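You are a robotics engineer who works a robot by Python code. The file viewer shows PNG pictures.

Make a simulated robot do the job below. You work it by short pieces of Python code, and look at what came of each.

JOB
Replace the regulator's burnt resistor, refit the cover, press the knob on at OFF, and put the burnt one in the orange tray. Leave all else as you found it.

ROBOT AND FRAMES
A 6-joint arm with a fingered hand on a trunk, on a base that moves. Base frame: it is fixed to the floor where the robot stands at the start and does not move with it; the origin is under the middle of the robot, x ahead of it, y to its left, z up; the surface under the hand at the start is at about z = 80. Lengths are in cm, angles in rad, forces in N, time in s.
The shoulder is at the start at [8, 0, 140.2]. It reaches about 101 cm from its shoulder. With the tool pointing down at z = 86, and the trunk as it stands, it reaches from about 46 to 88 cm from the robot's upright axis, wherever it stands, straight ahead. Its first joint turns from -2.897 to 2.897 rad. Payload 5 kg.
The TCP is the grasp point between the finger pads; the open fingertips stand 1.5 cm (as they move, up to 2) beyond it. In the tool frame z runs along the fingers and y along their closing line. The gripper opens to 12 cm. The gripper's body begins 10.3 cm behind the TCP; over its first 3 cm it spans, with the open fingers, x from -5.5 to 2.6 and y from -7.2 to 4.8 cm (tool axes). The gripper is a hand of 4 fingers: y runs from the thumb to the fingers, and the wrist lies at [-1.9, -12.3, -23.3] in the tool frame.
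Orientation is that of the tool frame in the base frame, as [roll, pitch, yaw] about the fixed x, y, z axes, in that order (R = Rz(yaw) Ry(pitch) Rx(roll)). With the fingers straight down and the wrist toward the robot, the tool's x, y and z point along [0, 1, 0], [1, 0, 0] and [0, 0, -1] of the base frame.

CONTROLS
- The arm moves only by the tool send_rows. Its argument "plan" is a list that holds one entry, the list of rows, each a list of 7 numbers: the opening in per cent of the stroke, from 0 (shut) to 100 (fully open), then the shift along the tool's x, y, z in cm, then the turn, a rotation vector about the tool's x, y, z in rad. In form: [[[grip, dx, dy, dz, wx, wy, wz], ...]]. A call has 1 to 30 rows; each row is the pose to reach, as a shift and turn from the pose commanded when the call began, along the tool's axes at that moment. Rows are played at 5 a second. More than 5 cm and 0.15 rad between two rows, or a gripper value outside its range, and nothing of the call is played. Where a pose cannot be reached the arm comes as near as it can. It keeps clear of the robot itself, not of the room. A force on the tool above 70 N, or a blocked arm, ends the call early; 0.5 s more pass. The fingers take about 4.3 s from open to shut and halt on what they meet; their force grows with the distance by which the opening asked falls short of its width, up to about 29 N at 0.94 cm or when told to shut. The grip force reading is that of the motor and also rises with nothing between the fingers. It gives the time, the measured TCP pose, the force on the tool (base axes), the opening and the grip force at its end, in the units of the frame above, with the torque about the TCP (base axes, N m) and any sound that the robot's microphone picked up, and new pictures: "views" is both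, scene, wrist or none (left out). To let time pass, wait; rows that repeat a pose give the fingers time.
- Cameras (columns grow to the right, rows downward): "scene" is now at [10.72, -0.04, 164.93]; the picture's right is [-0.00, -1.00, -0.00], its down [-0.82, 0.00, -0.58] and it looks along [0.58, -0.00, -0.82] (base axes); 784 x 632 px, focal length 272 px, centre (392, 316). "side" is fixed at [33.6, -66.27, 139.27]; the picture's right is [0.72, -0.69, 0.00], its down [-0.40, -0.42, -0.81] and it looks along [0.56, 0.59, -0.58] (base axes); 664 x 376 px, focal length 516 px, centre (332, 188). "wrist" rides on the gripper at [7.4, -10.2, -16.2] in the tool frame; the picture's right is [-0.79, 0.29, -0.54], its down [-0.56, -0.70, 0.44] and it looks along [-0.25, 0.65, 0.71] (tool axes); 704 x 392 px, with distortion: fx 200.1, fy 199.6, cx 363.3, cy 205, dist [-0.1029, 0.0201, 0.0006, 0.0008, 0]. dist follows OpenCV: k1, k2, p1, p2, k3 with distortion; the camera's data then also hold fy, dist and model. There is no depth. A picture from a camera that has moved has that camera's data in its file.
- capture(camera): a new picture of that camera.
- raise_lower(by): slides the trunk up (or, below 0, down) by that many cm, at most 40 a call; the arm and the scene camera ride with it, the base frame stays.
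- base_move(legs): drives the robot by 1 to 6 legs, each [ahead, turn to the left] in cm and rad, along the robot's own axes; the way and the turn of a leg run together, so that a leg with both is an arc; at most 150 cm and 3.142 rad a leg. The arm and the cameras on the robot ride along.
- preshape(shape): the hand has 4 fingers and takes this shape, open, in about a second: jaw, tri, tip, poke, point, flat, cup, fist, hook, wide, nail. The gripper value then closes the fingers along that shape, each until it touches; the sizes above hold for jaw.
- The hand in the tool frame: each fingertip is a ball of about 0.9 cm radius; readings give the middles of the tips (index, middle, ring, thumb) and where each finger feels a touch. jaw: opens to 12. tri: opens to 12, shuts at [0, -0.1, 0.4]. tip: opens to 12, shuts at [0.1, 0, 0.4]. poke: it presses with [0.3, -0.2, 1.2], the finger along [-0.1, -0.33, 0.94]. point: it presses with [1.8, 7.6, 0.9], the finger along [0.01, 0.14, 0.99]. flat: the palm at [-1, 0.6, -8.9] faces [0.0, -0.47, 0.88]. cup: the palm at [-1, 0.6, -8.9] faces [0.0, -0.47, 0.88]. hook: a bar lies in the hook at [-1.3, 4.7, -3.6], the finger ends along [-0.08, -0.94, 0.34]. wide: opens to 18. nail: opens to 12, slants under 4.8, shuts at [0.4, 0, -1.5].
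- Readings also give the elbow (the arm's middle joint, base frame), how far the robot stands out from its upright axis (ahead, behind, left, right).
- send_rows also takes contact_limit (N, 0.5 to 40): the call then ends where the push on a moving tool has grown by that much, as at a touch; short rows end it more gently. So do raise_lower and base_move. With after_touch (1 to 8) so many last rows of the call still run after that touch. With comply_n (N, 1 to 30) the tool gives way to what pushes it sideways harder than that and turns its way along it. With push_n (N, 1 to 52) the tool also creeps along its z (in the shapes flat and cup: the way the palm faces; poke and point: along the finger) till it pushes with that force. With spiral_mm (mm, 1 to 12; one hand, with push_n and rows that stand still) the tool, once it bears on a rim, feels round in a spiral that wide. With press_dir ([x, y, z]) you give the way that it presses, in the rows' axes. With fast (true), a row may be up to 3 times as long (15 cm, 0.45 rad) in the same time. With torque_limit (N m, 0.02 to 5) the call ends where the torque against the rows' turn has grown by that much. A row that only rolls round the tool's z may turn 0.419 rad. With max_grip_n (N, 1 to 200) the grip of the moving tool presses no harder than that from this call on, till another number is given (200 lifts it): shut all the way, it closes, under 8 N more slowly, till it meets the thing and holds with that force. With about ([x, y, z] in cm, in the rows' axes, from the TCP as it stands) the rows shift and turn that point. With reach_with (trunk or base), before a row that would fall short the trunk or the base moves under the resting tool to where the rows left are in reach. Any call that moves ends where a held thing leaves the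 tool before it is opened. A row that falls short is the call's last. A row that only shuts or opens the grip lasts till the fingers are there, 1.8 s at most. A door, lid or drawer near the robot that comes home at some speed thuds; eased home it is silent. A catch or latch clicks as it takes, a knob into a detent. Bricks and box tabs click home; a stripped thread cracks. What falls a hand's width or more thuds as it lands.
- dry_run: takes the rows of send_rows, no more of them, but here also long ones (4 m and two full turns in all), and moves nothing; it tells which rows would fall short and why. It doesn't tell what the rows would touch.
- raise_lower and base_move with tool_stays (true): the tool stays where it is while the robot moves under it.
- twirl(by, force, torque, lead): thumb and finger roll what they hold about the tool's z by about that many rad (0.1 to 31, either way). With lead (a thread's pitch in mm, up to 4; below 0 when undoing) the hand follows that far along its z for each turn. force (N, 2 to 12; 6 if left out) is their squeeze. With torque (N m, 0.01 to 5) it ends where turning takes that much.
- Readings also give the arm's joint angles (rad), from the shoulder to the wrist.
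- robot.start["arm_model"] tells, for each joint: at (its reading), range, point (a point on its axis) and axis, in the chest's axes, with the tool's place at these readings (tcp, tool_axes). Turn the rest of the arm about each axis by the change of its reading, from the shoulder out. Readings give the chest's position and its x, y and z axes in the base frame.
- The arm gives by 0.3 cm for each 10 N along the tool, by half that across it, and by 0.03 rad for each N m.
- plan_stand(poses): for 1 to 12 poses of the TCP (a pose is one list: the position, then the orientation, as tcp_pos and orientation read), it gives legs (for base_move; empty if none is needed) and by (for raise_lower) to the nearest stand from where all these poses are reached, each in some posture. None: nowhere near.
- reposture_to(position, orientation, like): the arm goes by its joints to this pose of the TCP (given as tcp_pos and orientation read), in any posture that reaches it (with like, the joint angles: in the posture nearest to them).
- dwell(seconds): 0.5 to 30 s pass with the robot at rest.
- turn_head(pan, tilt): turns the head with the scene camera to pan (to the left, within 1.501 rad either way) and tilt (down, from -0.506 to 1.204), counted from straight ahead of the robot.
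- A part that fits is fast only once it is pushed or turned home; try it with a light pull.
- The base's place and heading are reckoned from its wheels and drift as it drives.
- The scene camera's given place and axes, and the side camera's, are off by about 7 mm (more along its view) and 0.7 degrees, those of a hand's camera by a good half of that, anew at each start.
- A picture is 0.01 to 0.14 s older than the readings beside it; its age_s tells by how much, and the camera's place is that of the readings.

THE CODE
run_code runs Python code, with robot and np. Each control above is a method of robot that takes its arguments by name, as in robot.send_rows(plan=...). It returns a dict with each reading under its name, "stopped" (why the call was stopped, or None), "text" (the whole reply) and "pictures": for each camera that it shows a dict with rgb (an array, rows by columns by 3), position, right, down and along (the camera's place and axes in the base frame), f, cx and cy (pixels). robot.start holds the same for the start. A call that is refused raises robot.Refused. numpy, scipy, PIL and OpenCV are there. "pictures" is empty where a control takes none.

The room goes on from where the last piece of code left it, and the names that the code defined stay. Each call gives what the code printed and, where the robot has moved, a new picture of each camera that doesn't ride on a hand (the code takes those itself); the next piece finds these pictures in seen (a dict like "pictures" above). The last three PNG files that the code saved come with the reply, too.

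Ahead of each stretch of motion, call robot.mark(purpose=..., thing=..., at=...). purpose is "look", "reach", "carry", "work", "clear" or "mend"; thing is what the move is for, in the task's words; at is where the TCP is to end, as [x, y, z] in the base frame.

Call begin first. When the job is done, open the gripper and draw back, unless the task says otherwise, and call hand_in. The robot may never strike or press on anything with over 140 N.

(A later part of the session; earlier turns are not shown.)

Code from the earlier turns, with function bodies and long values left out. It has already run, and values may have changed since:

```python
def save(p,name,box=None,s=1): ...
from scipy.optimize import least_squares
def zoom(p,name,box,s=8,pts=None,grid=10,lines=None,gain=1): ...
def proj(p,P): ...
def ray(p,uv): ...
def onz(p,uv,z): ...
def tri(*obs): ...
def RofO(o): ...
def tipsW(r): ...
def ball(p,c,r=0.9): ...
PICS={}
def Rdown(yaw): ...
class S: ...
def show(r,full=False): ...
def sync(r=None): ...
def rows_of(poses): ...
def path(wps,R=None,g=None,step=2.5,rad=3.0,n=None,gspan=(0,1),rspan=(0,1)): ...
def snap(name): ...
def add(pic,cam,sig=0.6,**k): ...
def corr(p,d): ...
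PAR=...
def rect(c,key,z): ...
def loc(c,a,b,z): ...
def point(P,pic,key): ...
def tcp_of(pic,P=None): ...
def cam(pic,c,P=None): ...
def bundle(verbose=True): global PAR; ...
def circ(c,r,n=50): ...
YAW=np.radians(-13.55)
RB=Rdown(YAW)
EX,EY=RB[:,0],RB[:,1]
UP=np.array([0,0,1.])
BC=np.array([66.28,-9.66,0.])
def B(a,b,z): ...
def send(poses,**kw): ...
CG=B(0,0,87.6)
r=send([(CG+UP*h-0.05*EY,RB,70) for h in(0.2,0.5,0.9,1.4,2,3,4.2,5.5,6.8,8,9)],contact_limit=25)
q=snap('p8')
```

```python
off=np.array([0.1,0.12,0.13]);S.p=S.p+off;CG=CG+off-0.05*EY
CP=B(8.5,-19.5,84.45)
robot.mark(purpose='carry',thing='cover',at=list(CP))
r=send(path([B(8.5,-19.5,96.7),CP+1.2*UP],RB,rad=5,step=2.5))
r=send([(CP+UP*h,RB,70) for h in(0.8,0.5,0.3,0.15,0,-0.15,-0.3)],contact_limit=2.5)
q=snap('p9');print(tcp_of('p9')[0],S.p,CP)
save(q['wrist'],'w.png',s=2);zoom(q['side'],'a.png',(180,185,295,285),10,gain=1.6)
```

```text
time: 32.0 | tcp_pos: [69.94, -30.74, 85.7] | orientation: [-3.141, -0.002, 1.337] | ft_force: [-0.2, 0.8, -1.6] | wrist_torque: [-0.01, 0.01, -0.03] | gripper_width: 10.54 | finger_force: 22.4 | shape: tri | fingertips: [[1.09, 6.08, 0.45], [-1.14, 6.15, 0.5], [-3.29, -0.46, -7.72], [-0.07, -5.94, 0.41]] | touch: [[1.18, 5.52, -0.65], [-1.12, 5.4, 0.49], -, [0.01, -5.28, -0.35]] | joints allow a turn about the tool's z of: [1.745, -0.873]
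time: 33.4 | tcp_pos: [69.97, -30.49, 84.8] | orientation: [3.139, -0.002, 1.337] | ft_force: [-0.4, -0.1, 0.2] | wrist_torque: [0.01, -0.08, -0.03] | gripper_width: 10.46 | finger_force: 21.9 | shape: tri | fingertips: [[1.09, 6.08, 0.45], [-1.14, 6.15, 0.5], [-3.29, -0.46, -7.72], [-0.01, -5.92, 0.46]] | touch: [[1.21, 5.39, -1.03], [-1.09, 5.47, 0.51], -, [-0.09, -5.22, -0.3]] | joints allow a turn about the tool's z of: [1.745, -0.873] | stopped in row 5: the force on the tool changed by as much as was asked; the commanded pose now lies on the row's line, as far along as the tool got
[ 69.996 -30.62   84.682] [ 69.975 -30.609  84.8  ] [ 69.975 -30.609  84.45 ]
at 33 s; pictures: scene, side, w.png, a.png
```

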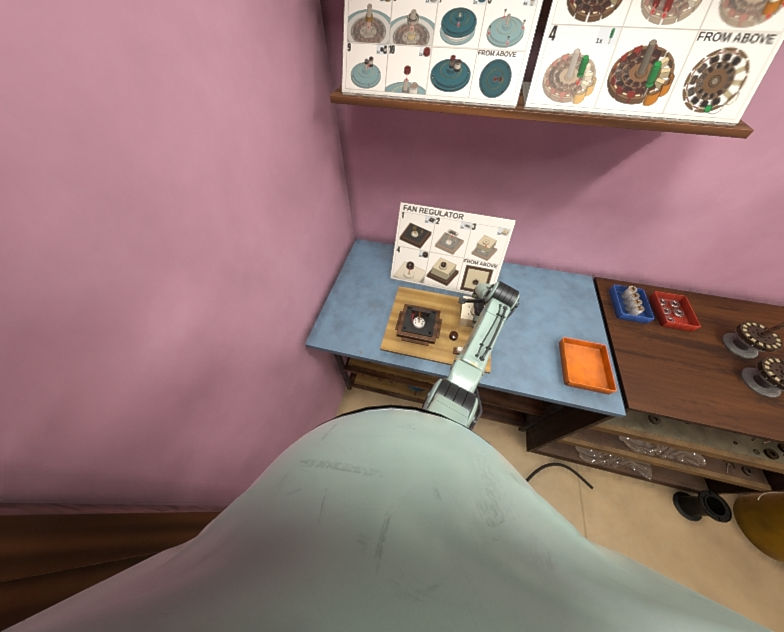

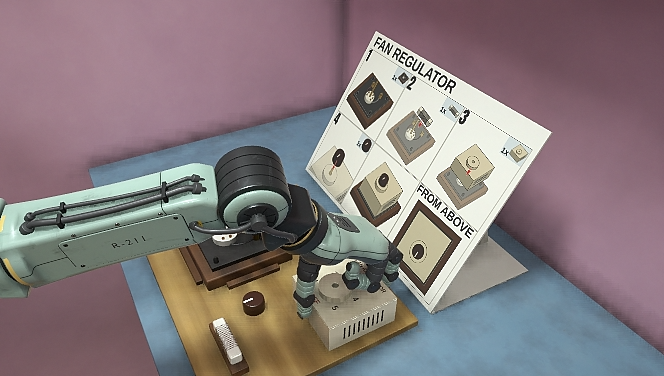

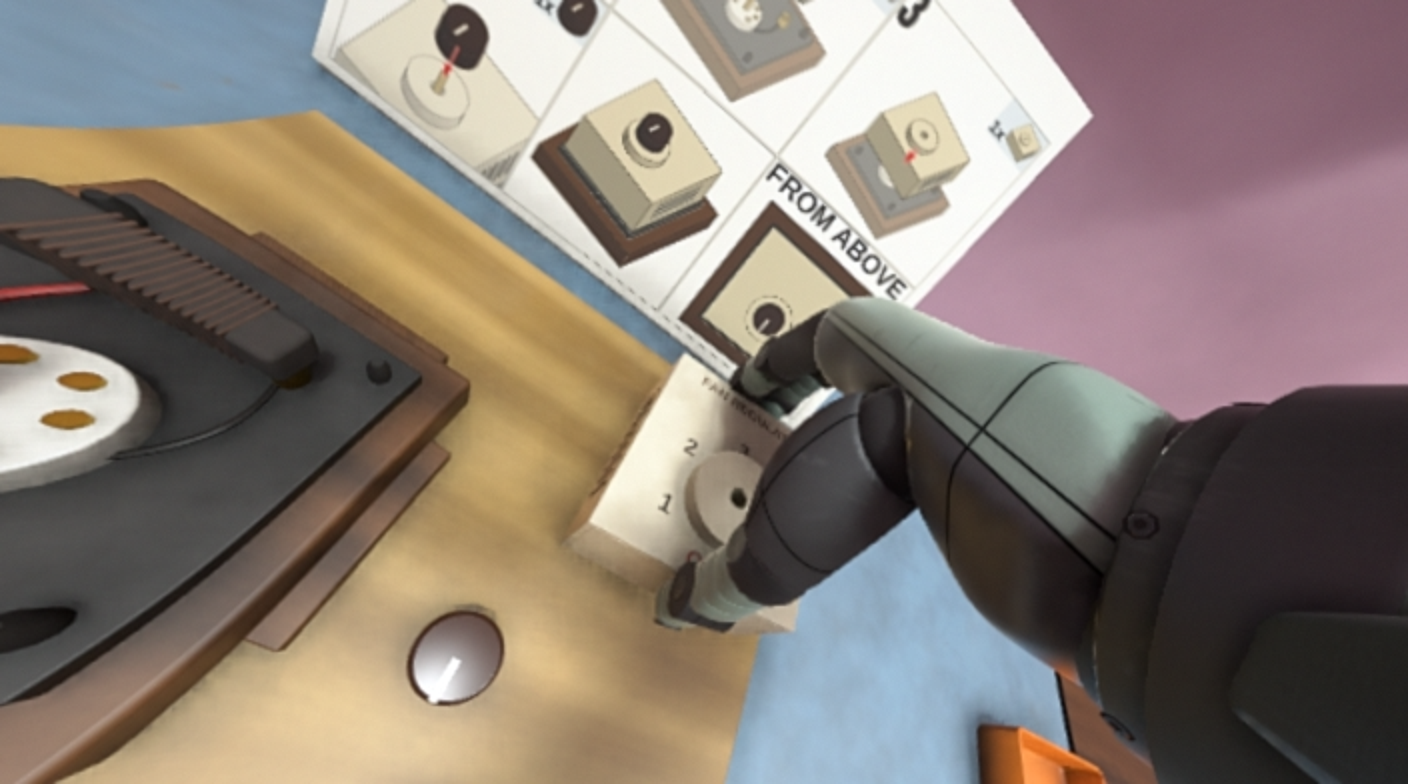

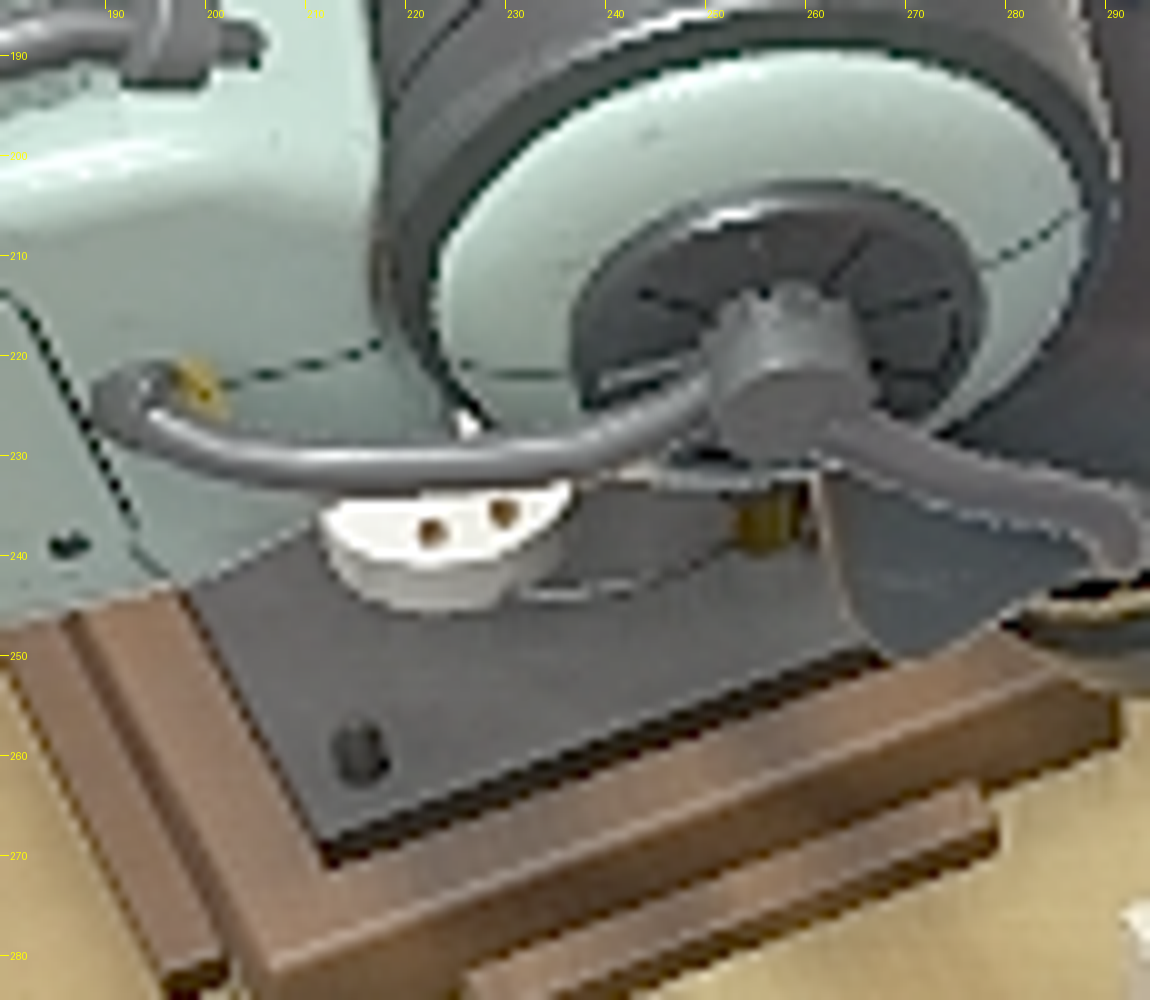

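```python
CP[2]=84.72;S.p=CP.copy()
def L(P): P=np.array(P)-BC;return np.array([P@EY,P@EX,P[2]])
def boxl(c,da,db,dz,yaw=0):
    ey=np.cos(yaw)*EY+np.sin(yaw)*EX;ex=-np.sin(yaw)*EY+np.cos(yaw)*EX
    V=lambda i,j,k:np.array(c)+i*da/2*ey+j*db/2*ex+k*dz/2*UP
    E=[]
    for i in(-1,1):
        for j in(-1,1):
            E+=[(V(i,j,-1),V(i,j,1)),(V(i,-1,j),V(i,1,j)),(V(-1,i,j),V(1,i,j))]
    return [np.linspace(a,b,8) for a,b in E]
P,e=tri((cam('p8','side'),np.array((256,227.3))),(cam('p9','wrist'),np.array((146,175))));print(L(P),e)
zoom(PICS['p9']['wrist'],'w.png',(0,75,240,240),5,gain=1.8)
zoom(PICS['p8']['side'],'a.png',(205,195,285,255),14,gain=2)
zoom(PICS['p5']['wrist'],'b.png',(325,285,420,350),13,gain=1.2)
```

```text
[ 2.542 -3.731 87.243] [array([-0.1,  0. ]), array([ 0.3, -0.1])]
at 33 s; pictures: w.png, a.png, b.png
```

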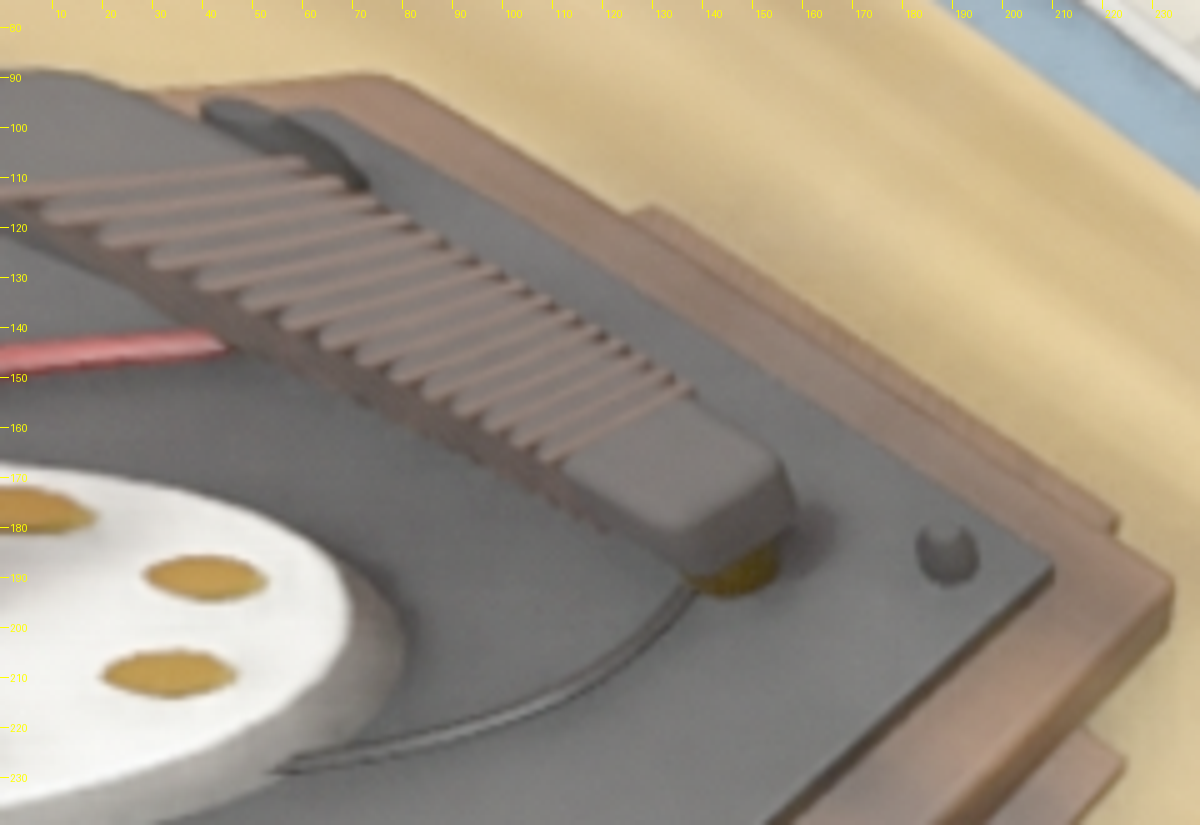

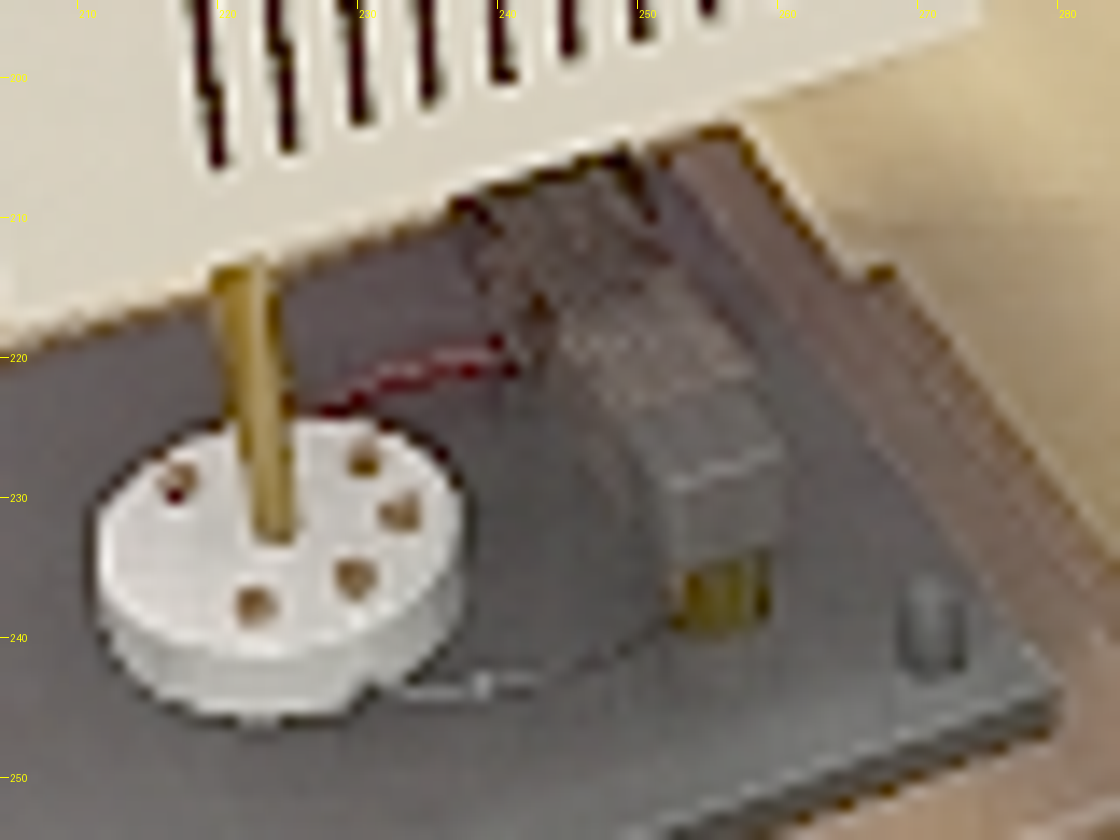

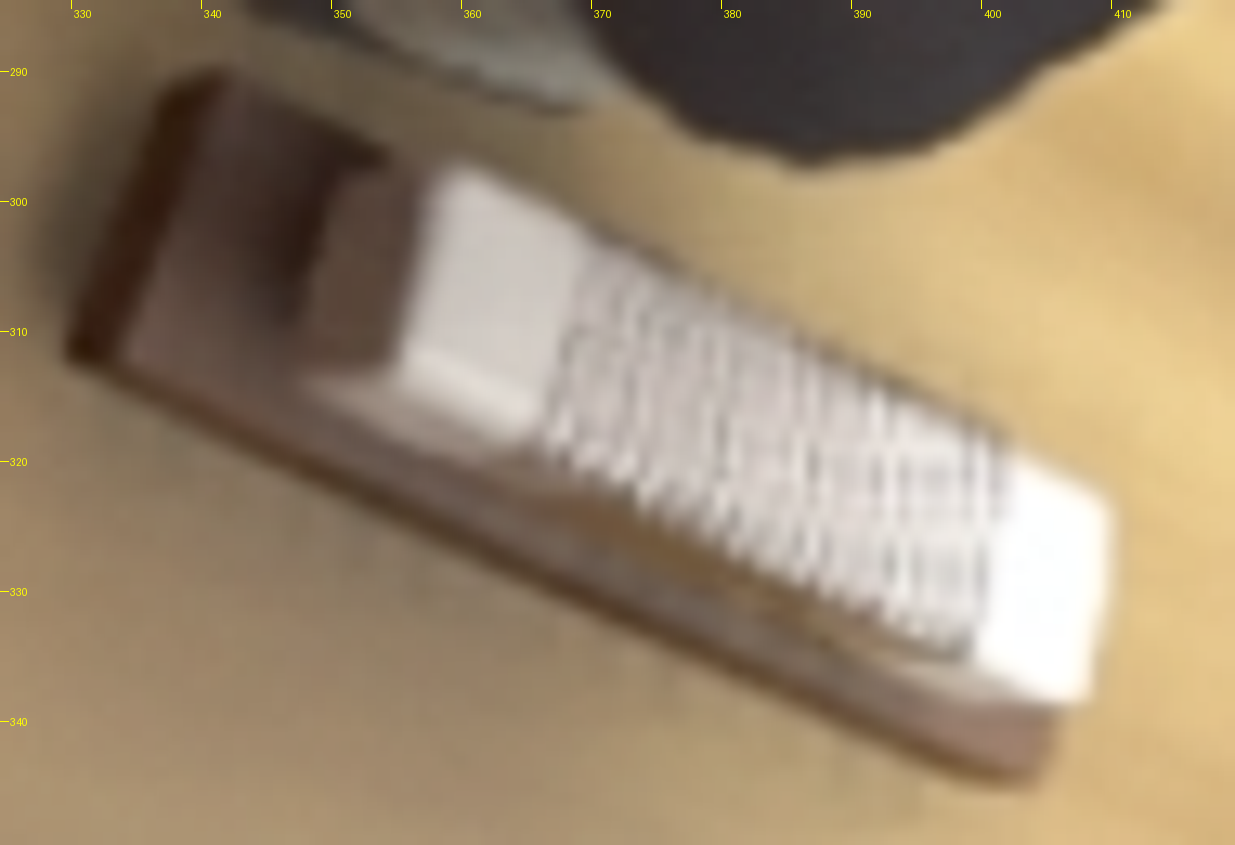

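```python
w5=cam('p5','wrist');sd=cam('p0','side')
A=np.array
for n,a,b in [('rest top near-left',(333.7,312),(208.3,323.5)),('rest top near-right',(404.5,344),(231.7,374)),('res top near-left',(354.6,313),(211.7,320.3)),('res top far-left',(358,295.8),(222.7,316.3)),('res top near-right',(408.3,339),(230.3,358.8)),('res top far-right',(410.5,322.8),(241.5,354)),('res bot near-right',(403,340),(231,364.7))]:
    P,e=tri((w5,A(a)),(sd,A(b)));print(n,L(P),e)
R90=Rdown(YAW+np.pi/2)
print(robot.dry_run(plan=[rows_of([(B(8.5,-19.5,95),RB,100),(B(2.5,0,95),R90,80),(B(2.5,0,87),R90,80),(B(-5,-33,82),R90,80),(B(-8.6,-18.2,83.5),R90,80),([50,-65,83],R90,80)])])['text'])
```

```text
rest top near-left [ -9.159 -13.594  82.235] [array([-0.2,  0.5]), array([ 0.3, -0.2])]
rest top near-right [ -9.159 -22.564  82.2  ] [array([-0.4,  1.5]), array([ 1. , -0.6])]
res top near-left [ -8.846 -14.749  83.935] [array([-0.2,  0.6]), array([ 0.3, -0.2])]
res top far-left [ -7.296 -14.665  83.741] [array([-0.2,  0.5]), array([ 0.3, -0.2])]
res top near-right [ -8.839 -21.527  83.748] [array([-0.2,  0.7]), array([ 0.5, -0.3])]
res top far-right [ -7.315 -21.52   83.712] [array([-0.3,  1.1]), array([ 0.7, -0.5])]
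res bot near-right [ -8.921 -21.71   82.82 ] [array([-0.2,  0.7]), array([ 0.5, -0.3])]
would fall short: row 4, 6 (row 4: the arm is stretched; short by 6.1 cm and 0.0 rad; no clear posture reaches the last pose from here; with reach_with the robot looks for a place from which the rows are in reach)
fingertips at the last pose, as now bent (base frame): [[50.4, -58.8, 82.5], [52.6, -59.3, 82.5], [53.2, -66.3, 90.8], [48.7, -70.8, 82.6]]
at 33 s; pictures: scene, side
```

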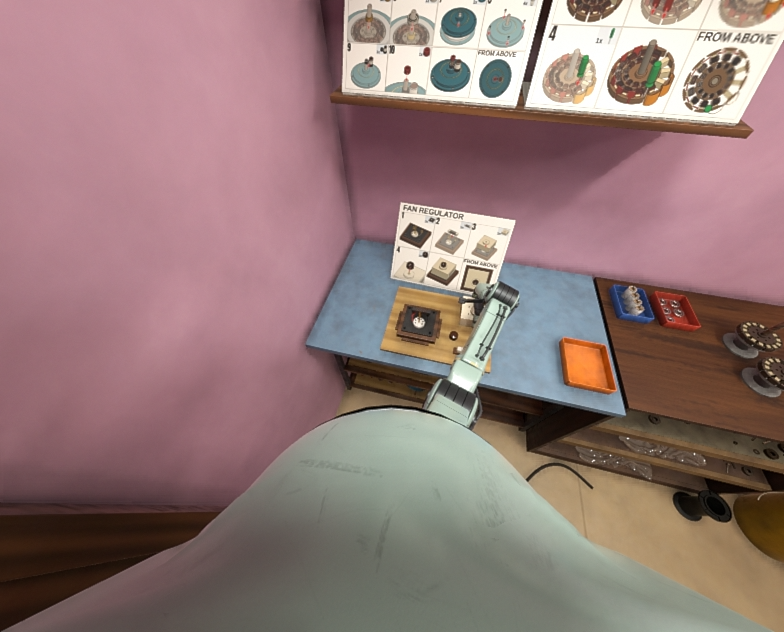

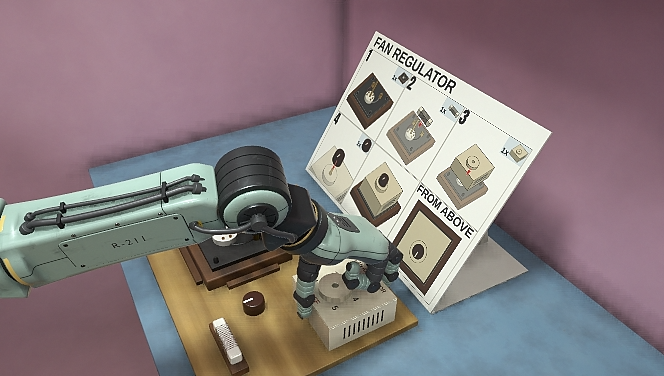

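```python
robot.mark(purpose='clear',thing='cover',at=list(CP))
r=send([(CP,RB,100),(CP,RB,100)])
RG=B(2.54,-0.08,87.1)
robot.mark(purpose='reach',thing='burnt resistor',at=list(RG))
r=send(path([B(8.5,-19.5,94.5),B(2.54,-0.08,93.5)],R90,100,rad=4,n=22,rspan=(0.22,1)))
if not r['stopped']: show(robot.preshape(shape='tip'))
q=snap('p10');print(tcp_of('p10')[0],S.p);print(S.r['joint angles'])
save(q['wrist'],'b.png',s=2)
zoom(q['wrist'],'w.png',(260,180,420,330),7,gain=1.6);zoom(q['side'],'a.png',(180,150,310,285),8,gain=1.6)
print(robot.dry_run(plan=[rows_of([(B(-2.3,-21.5,82),R90,80),(B(-8.1,-18.1,83.5),R90,80)])])['text'])
```

```text
time: 35.1 | tcp_pos: [69.97, -30.5, 84.76] | orientation: [-3.141, -0.002, 1.335] | ft_force: [-0.5, 0.2, 0.0] | mean force: [0.4, -0.01, 0.56] | wrist_torque: [0.0, 0.01, -0.03] | gripper_width: 11.64 | finger_force: 0.2 | shape: tri | fingertips: [[1.14, 6.99, 0.43], [-1.07, 6.88, 0.5], [-3.34, -0.84, -6.55], [-0.08, -7.03, 0.23]] | joints allow a turn about the tool's z of: [1.745, -0.873]
time: 39.9 | tcp_pos: [68.85, -10.26, 93.63] | orientation: [3.139, 0.003, 2.903] | ft_force: [-0.2, 0.1, 0.0] | wrist_torque: [0.02, -0.01, 0.01] | gripper_width: 11.81 | finger_force: 0.0 | shape: tri | fingertips: [[1.02, 6.95, 0.45], [-1.07, 6.88, 0.5], [-3.29, -0.73, -6.58], [-0.08, -7.03, 0.23]] | joints allow a turn about the tool's z of: [3.142, -0.698]
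time: 40.8 | tcp_pos: [68.84, -10.31, 93.63] | orientation: [3.139, 0.003, 2.902] | ft_force: [0.0, -0.2, 0.2] | wrist_torque: [-0.04, 0.01, -0.03] | gripper_width: 10.78 | finger_force: 0.1 | shape: tip | fingertips: [[-0.05, 6.89, 0.3], [-1.1, -0.42, -4.87], [-3.29, -0.73, -6.58], [0.0, -6.83, 0.16]]
[ 68.706 -10.378  93.559] [ 68.731 -10.333  93.5  ]
[0.365, 0.726, 0.0, 1.094, 0.67, -1.841, -1.518]
every row is in reach
fingertips at the last pose, as now bent (base frame): [[55.8, -18.7, 83.3], [55.2, -26.0, 89.1], [57.2, -26.9, 90.1], [52.5, -32.2, 83.4]]
at 42 s; pictures: scene, side, b.png, w.png, a.png
```

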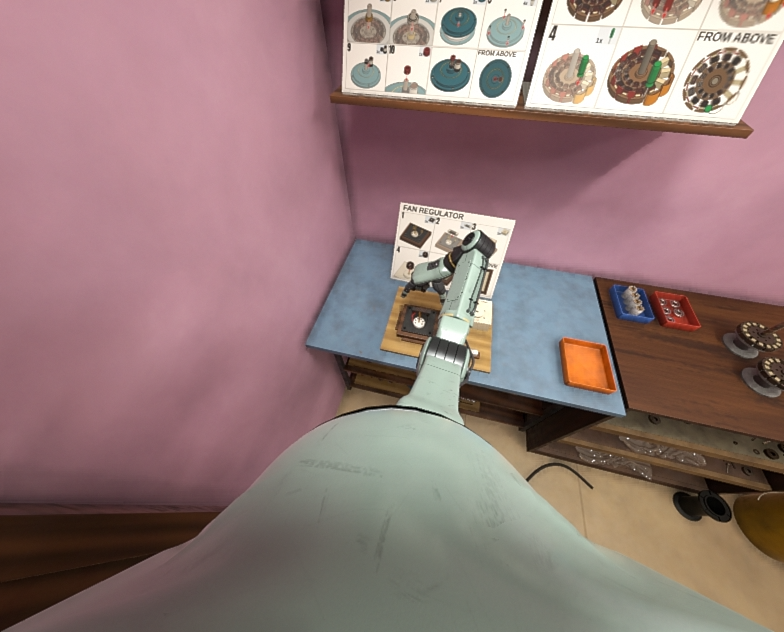

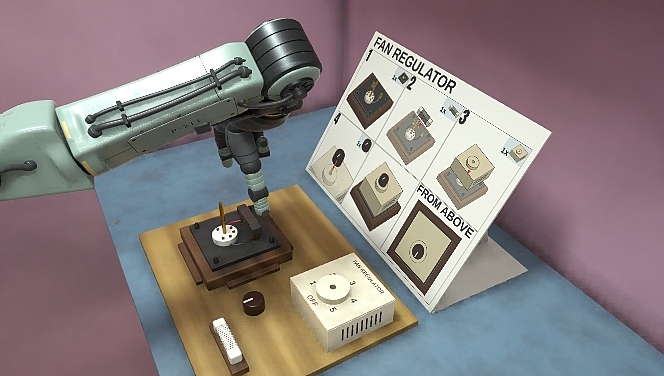

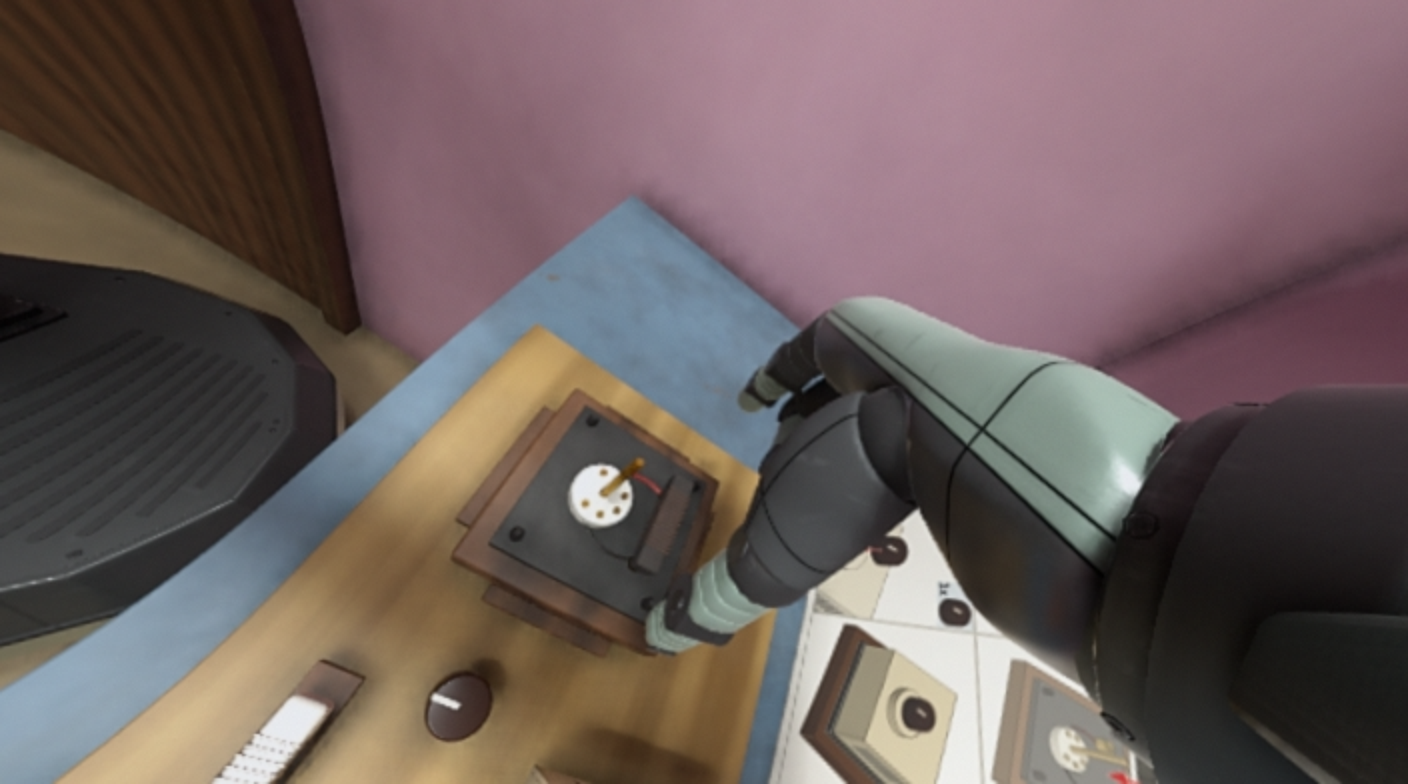

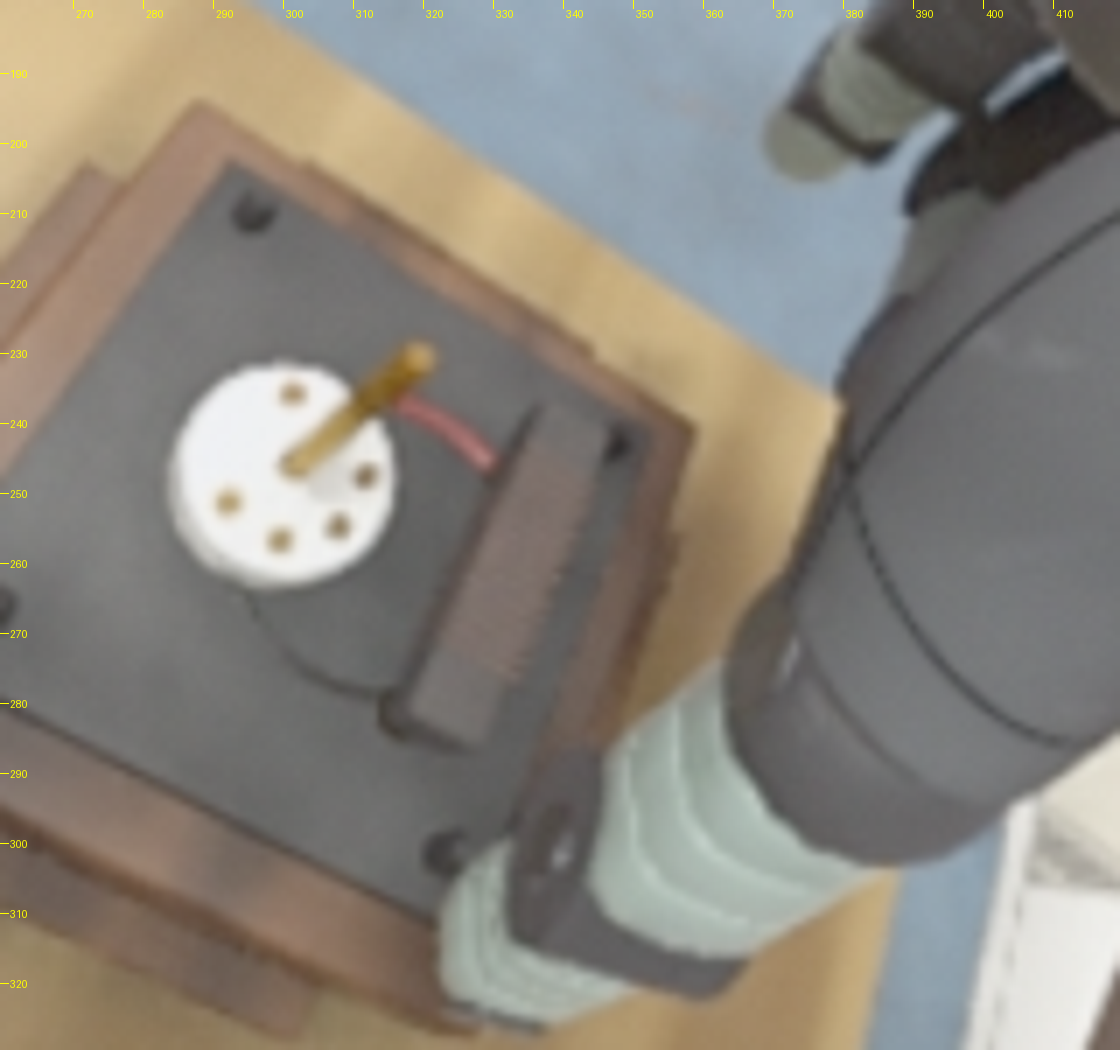

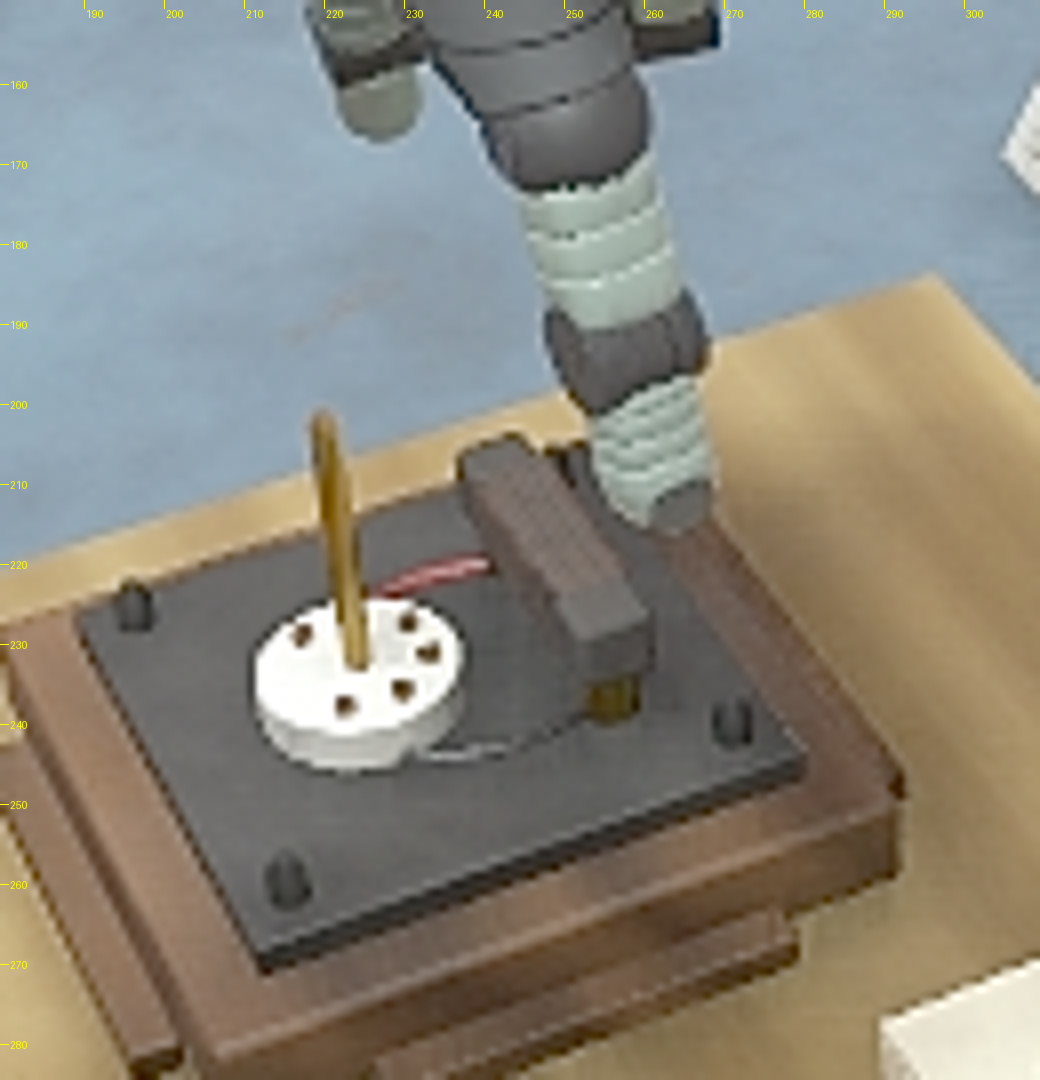

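```python
add('p10','wrist',0.4,shaft=(319.4,230.4),s1=(301.4,235.6),s2=(311.6,247.5),s3=(307.8,254.6),s4=(299.5,256.8),s5=(292.2,251.2))
add('p10','side',0.4,s1=(217.3,228.8),s2=(230.5,227.1),s3=(233.1,231.1),s4=(229.9,235.6),s5=(222.6,237.6))
add('p10','wrist',0.8,t0=(374.5,199.5),bNL=(268.5,161.7),wNL=(287.8,193.3));add('p10','side',0.8,t0=(227.1,162.1))
add('p9','wrist',1.0,bFL=(158.5,54.7),sBL=(155,27),sTR=(546.5,57.5))
bundle(False)
for k in('shaft','hole','s1','s2','s3','s4','s5'): print(k,L(PAR[k]),proj(cam('p9','wrist'),PAR[k]))
print(L(tcp_of('p10')[0]),L(S.p))
w,sd=cam('p10','wrist'),cam('p10','side')
for a,b in[((336.6,236.4),(236.6,206.4)),((346.6,240.2),(244.8,203.3)),((317.4,281.2),(252.4,229.9)),((328.4,286.4),(261.4,226.4))]:
    P,e=tri((w,A(a)),(sd,A(b)));print(L(P),e)
M=boxl(B(2.55,-0.08,86.75),1.6,7,1.1)
zoom(PICS['p10']['wrist'],'w.png',(300,225,365,295),14,gain=1.8,lines=[proj(w,m) for m in M])
zoom(PICS['p10']['side'],'a.png',(225,195,275,245),20,gain=1.8,lines=[proj(sd,m) for m in M])
zoom(PICS['p9']['wrist'],'b.png',(0,75,200,210),5,gain=1.8,lines=[proj(cam('p9','wrist'),m) for m in M])
```

```text
cost 33.80561478537162 252
side [-0.116 -0.186  0.983 -0.003  0.004 -0.007] +- [0.283 0.231 0.265 0.003 0.004 0.003]
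wrist [ 0.179 -0.005 -0.35  -0.01   0.009 -0.004] +- [0.079 0.079 0.085 0.003 0.003 0.003]
box [66.277 -9.723 -0.239 10.658 10.633 88.776  4.478 -1.358 91.795] +- [0.056 0.048 0.004 0.05  0.048 0.076 0.08  0.051 0.107]
board [ 66.494 -17.543  -0.237  29.959  38.005  80.997] +- [0.101 0.1   0.004 0.139 0.202 0.141]
big ('p0', 'side', 'knob') [-0.051  0.914]
shaft [-1.415 -0.039 91.32 ] [[-1928.921  -241.241]]
hole [-1.407 -0.084 89.836] [[-678.035   56.99 ]]
s1 [-2.094  1.23  85.268] [[-219.776  190.504]]
s2 [-0.157  0.496 85.35 ] [[ -1.263 175.605]]
s3 [-0.156 -0.598 85.328] [[ 37.642 189.115]]
s4 [-0.978 -1.404 85.363] [[ 31.972 208.269]]
s5 [-2.112 -1.232 85.312] [[-30.158 225.128]]
[ 2.514 -0.122 93.567] [ 2.54 -0.08 93.5 ]
[ 1.945  2.974 86.997] [array([0.6, 0.4]), array([-0.5,  0.2])]
[ 3.594  3.536 86.632] [array([0.4, 0.2]), array([-0.4,  0.2])]
[ 2.06  -3.404 86.729] [array([0.1, 0. ]), array([-0.1,  0. ])]
[ 3.592 -3.331 86.735] [array([0.1, 0.1]), array([-0.1,  0.1])]
at 42 s; pictures: w.png, a.png, b.png
```

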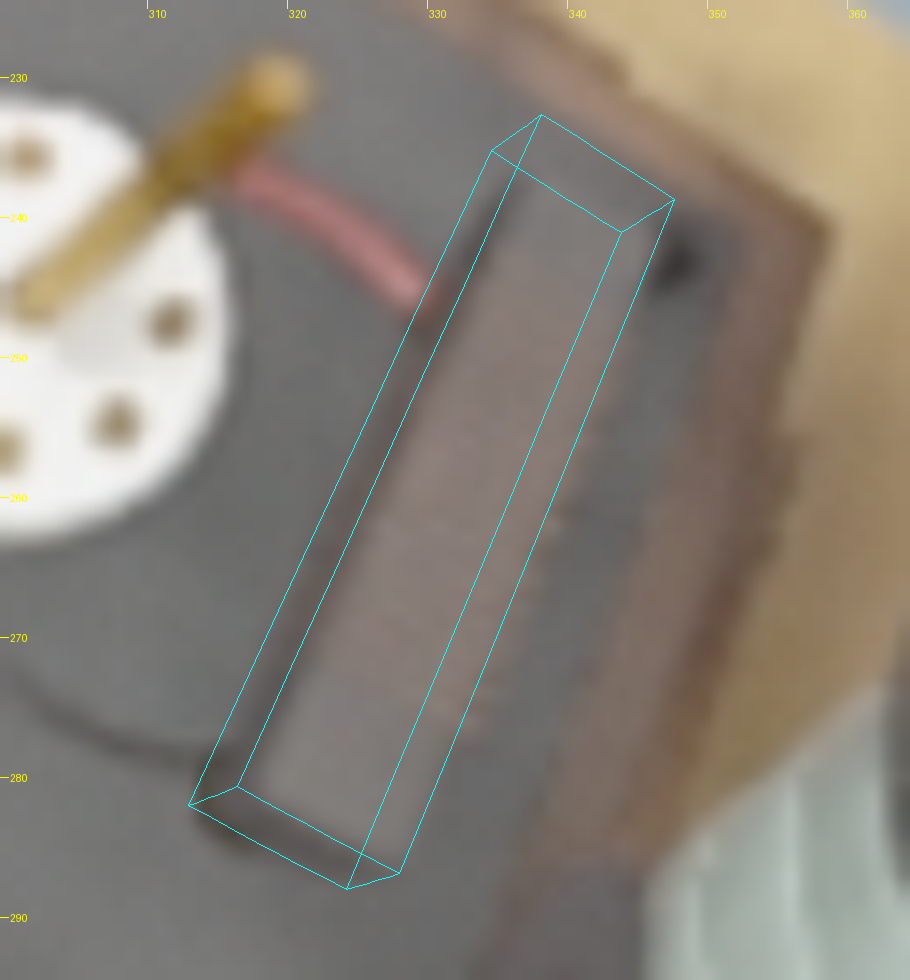

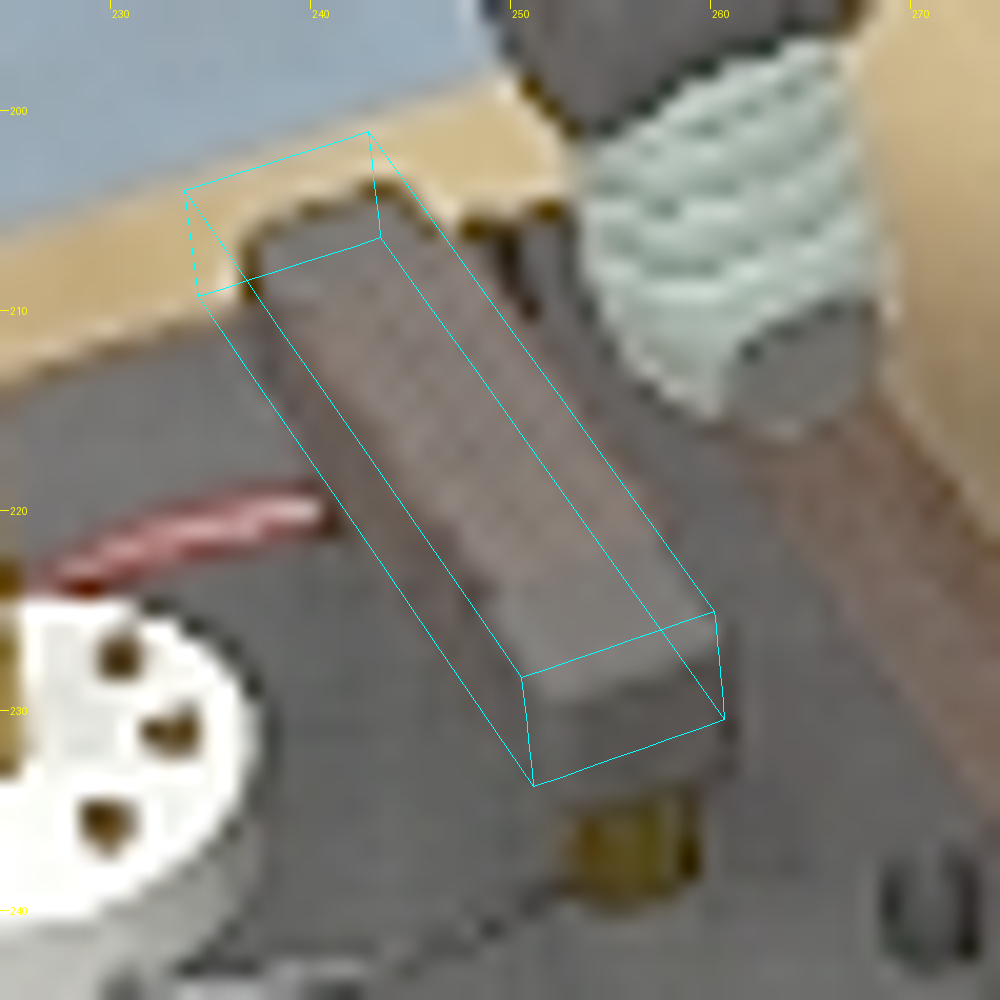

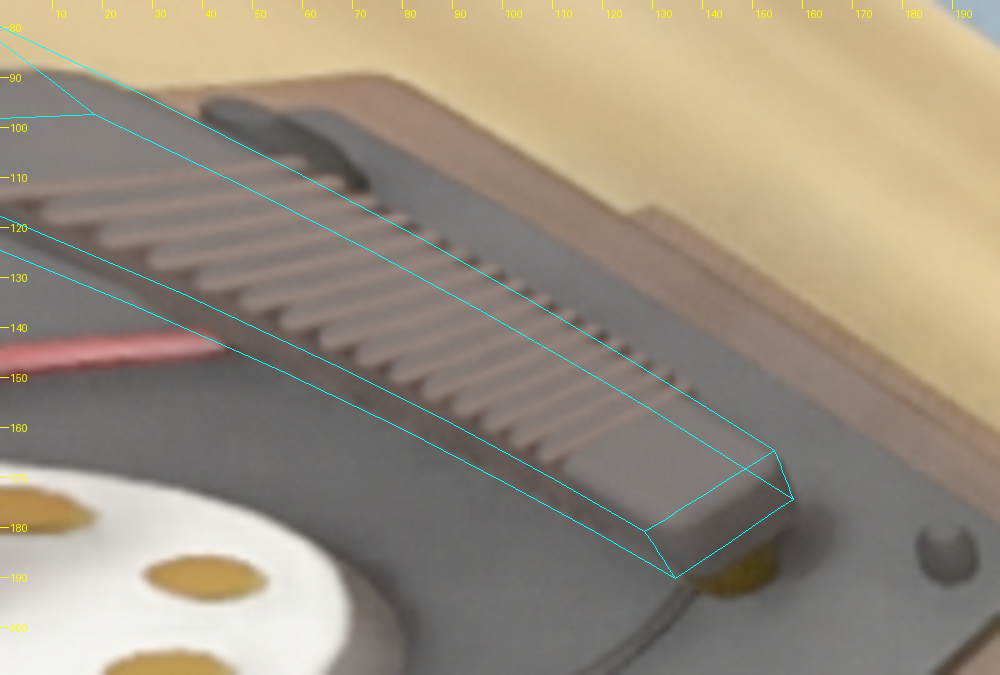

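```python
from scipy.spatial import ConvexHull
add('p9','wrist',0.8,s3=(40.7,190.1),s4=(33.3,209.3))
bundle(False)
g=np.random.RandomState(0).randn(150,3);SPH=g/np.linalg.norm(g,axis=1)[:,None]
def rbox(c,d=(1.6,7,1.1),yaw=0,r=0.2,Rm=None):
    ey=np.cos(yaw)*EY+np.sin(yaw)*EX;ex=-np.sin(yaw)*EY+np.cos(yaw)*EX;ez=UP
    if Rm is not None: ey,ex,ez=Rm@ey,Rm@ex,Rm@ez
    return np.vstack([np.array(c)+i*(d[0]/2-r)*ey+j*(d[1]/2-r)*ex+k*(d[2]/2-r)*ez+r*SPH for i in(-1,1) for j in(-1,1) for k in(-1,1)])
def sil(c,P):
    uv=proj(c,P);h=ConvexHull(uv).vertices;return uv[np.r_[h,h[0]]]
def sdist(c,P,pts):
    e=ConvexHull(proj(c,P)).equations;return (A(pts)@e[:,:2].T+e[:,2]).max(1)
def px(box,s,pts): return [(box[0]+x/s-.5,box[1]+y/s-.5) for x,y in pts]
E_b=[('p10','side',px((225,195),20,[(243,265),(300,208),(375,183),(430,220),(738,720),(735,680),(640,800),(330,510),(440,670)])),
('p10','wrist',px((300,225),14,[(440,270),(335,490),(255,660),(455,750),(425,830),(630,290),(560,150)])),
('p9','wrist',px((0,75),5,[(50,69),(140,92),(200,122),(740,425),(782,460),(796,505),(770,538),(690,578),(640,548),(30,248),(100,277)]))]
f=lambda x:np.concatenate([sdist(cam(p,c),rbox(B(*x[:3]),x[3:6],x[6]),pts)*(0.6 if p=='p9' else 1) for p,c,pts in E_b]+[(x[3:6]-[1.6,7,1.1])*5,[x[6]*30]])
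s=least_squares(f,[2.7,-.08,86.5,1.6,7,1.1,0],diff_step=None);print(s.x,s.fun);xb=s.x
E_s=[('p0','side',px((195,305),14,[(248,235),(310,196),(380,177),(415,215),(630,630),(655,690),(662,750),(600,808),(525,833),(480,775)])),
('p5','wrist',px((325,285),13,[(345,175),(460,162),(540,200),(1060,465),(1112,510),(1100,640),(1085,700),(1000,712),(440,455),(310,385),(305,290)])),
('p1','wrist',px((350,325),12,[(375,237),(420,255),(700,374),(729,400),(722,480),(690,508)]))]
f=lambda x:np.concatenate([sdist(cam(p,c),rbox(B(*x[:3]),x[3:6],x[6]),pts) for p,c,pts in E_s]+[(x[3:6]-[1.6,7,1.1])*5])
s=least_squares(f,[-8.1,-18.1,83.2,1.6,7,1.1,0]);print(s.x,s.fun);xs=s.x
Mb=rbox(B(*xb[:3]),xb[3:6],xb[6]);Ms=rbox(B(*xs[:3]),xs[3:6],xs[6])
w,sd=cam('p10','wrist'),cam('p10','side')
zoom(PICS['p10']['wrist'],'w.png',(300,225,365,295),14,gain=1.8,lines=[sil(w,Mb)])
zoom(PICS['p10']['side'],'a.png',(225,195,275,245),20,gain=1.8,lines=[sil(sd,Mb)])
zoom(PICS['p10']['wrist'],'b.png',(90,320,260,392),7,lines=[sil(w,Ms)])
print(L(tcp_of('p10')[0]),L(S.p))
```

```text
cost 34.202805007784036 256
side [-0.091 -0.181  0.942 -0.003  0.004 -0.007] +- [0.268 0.231 0.258 0.003 0.003 0.003]
wrist [ 0.176 -0.026 -0.372 -0.01   0.009 -0.004] +- [0.079 0.07  0.076 0.003 0.003 0.003]
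box [66.275 -9.72  -0.24  10.666 10.643 88.771  4.483 -1.357 91.792] +- [0.056 0.048 0.004 0.048 0.045 0.075 0.079 0.051 0.107]
board [ 66.486 -17.547  -0.237  29.965  38.04   81.005] +- [0.099 0.1   0.004 0.138 0.192 0.141]
[ 2.9    0.241 85.883  1.621  6.974  1.335 -0.012] [-0.397  0.297  0.365 -0.2   -0.202 -0.163 -0.273  0.869  0.698  0.718
  0.787  0.767  0.29   0.527 -0.907 -0.017  0.011 -0.215  0.238  0.878
 -0.05  -0.431  0.541  0.213 -0.468 -0.443 -1.03   0.103 -0.13   1.176
 -0.35 ]
[ -8.049 -18.069  83.18    1.606   7.005   1.246  -0.008] [-0.034  0.121 -0.491 -0.692 -0.336 -0.647 -0.797  0.545  0.094  0.232
  0.122  0.227  0.522  1.218  0.3    0.133 -0.232 -0.2    0.298 -0.191
  0.116 -0.291 -0.175  0.017 -0.2    0.186 -0.072  0.029  0.025  0.73 ]
[ 2.515 -0.125 93.57 ] [ 2.54 -0.08 93.5 ]
at 42 s; pictures: w.png, a.png, b.png
```

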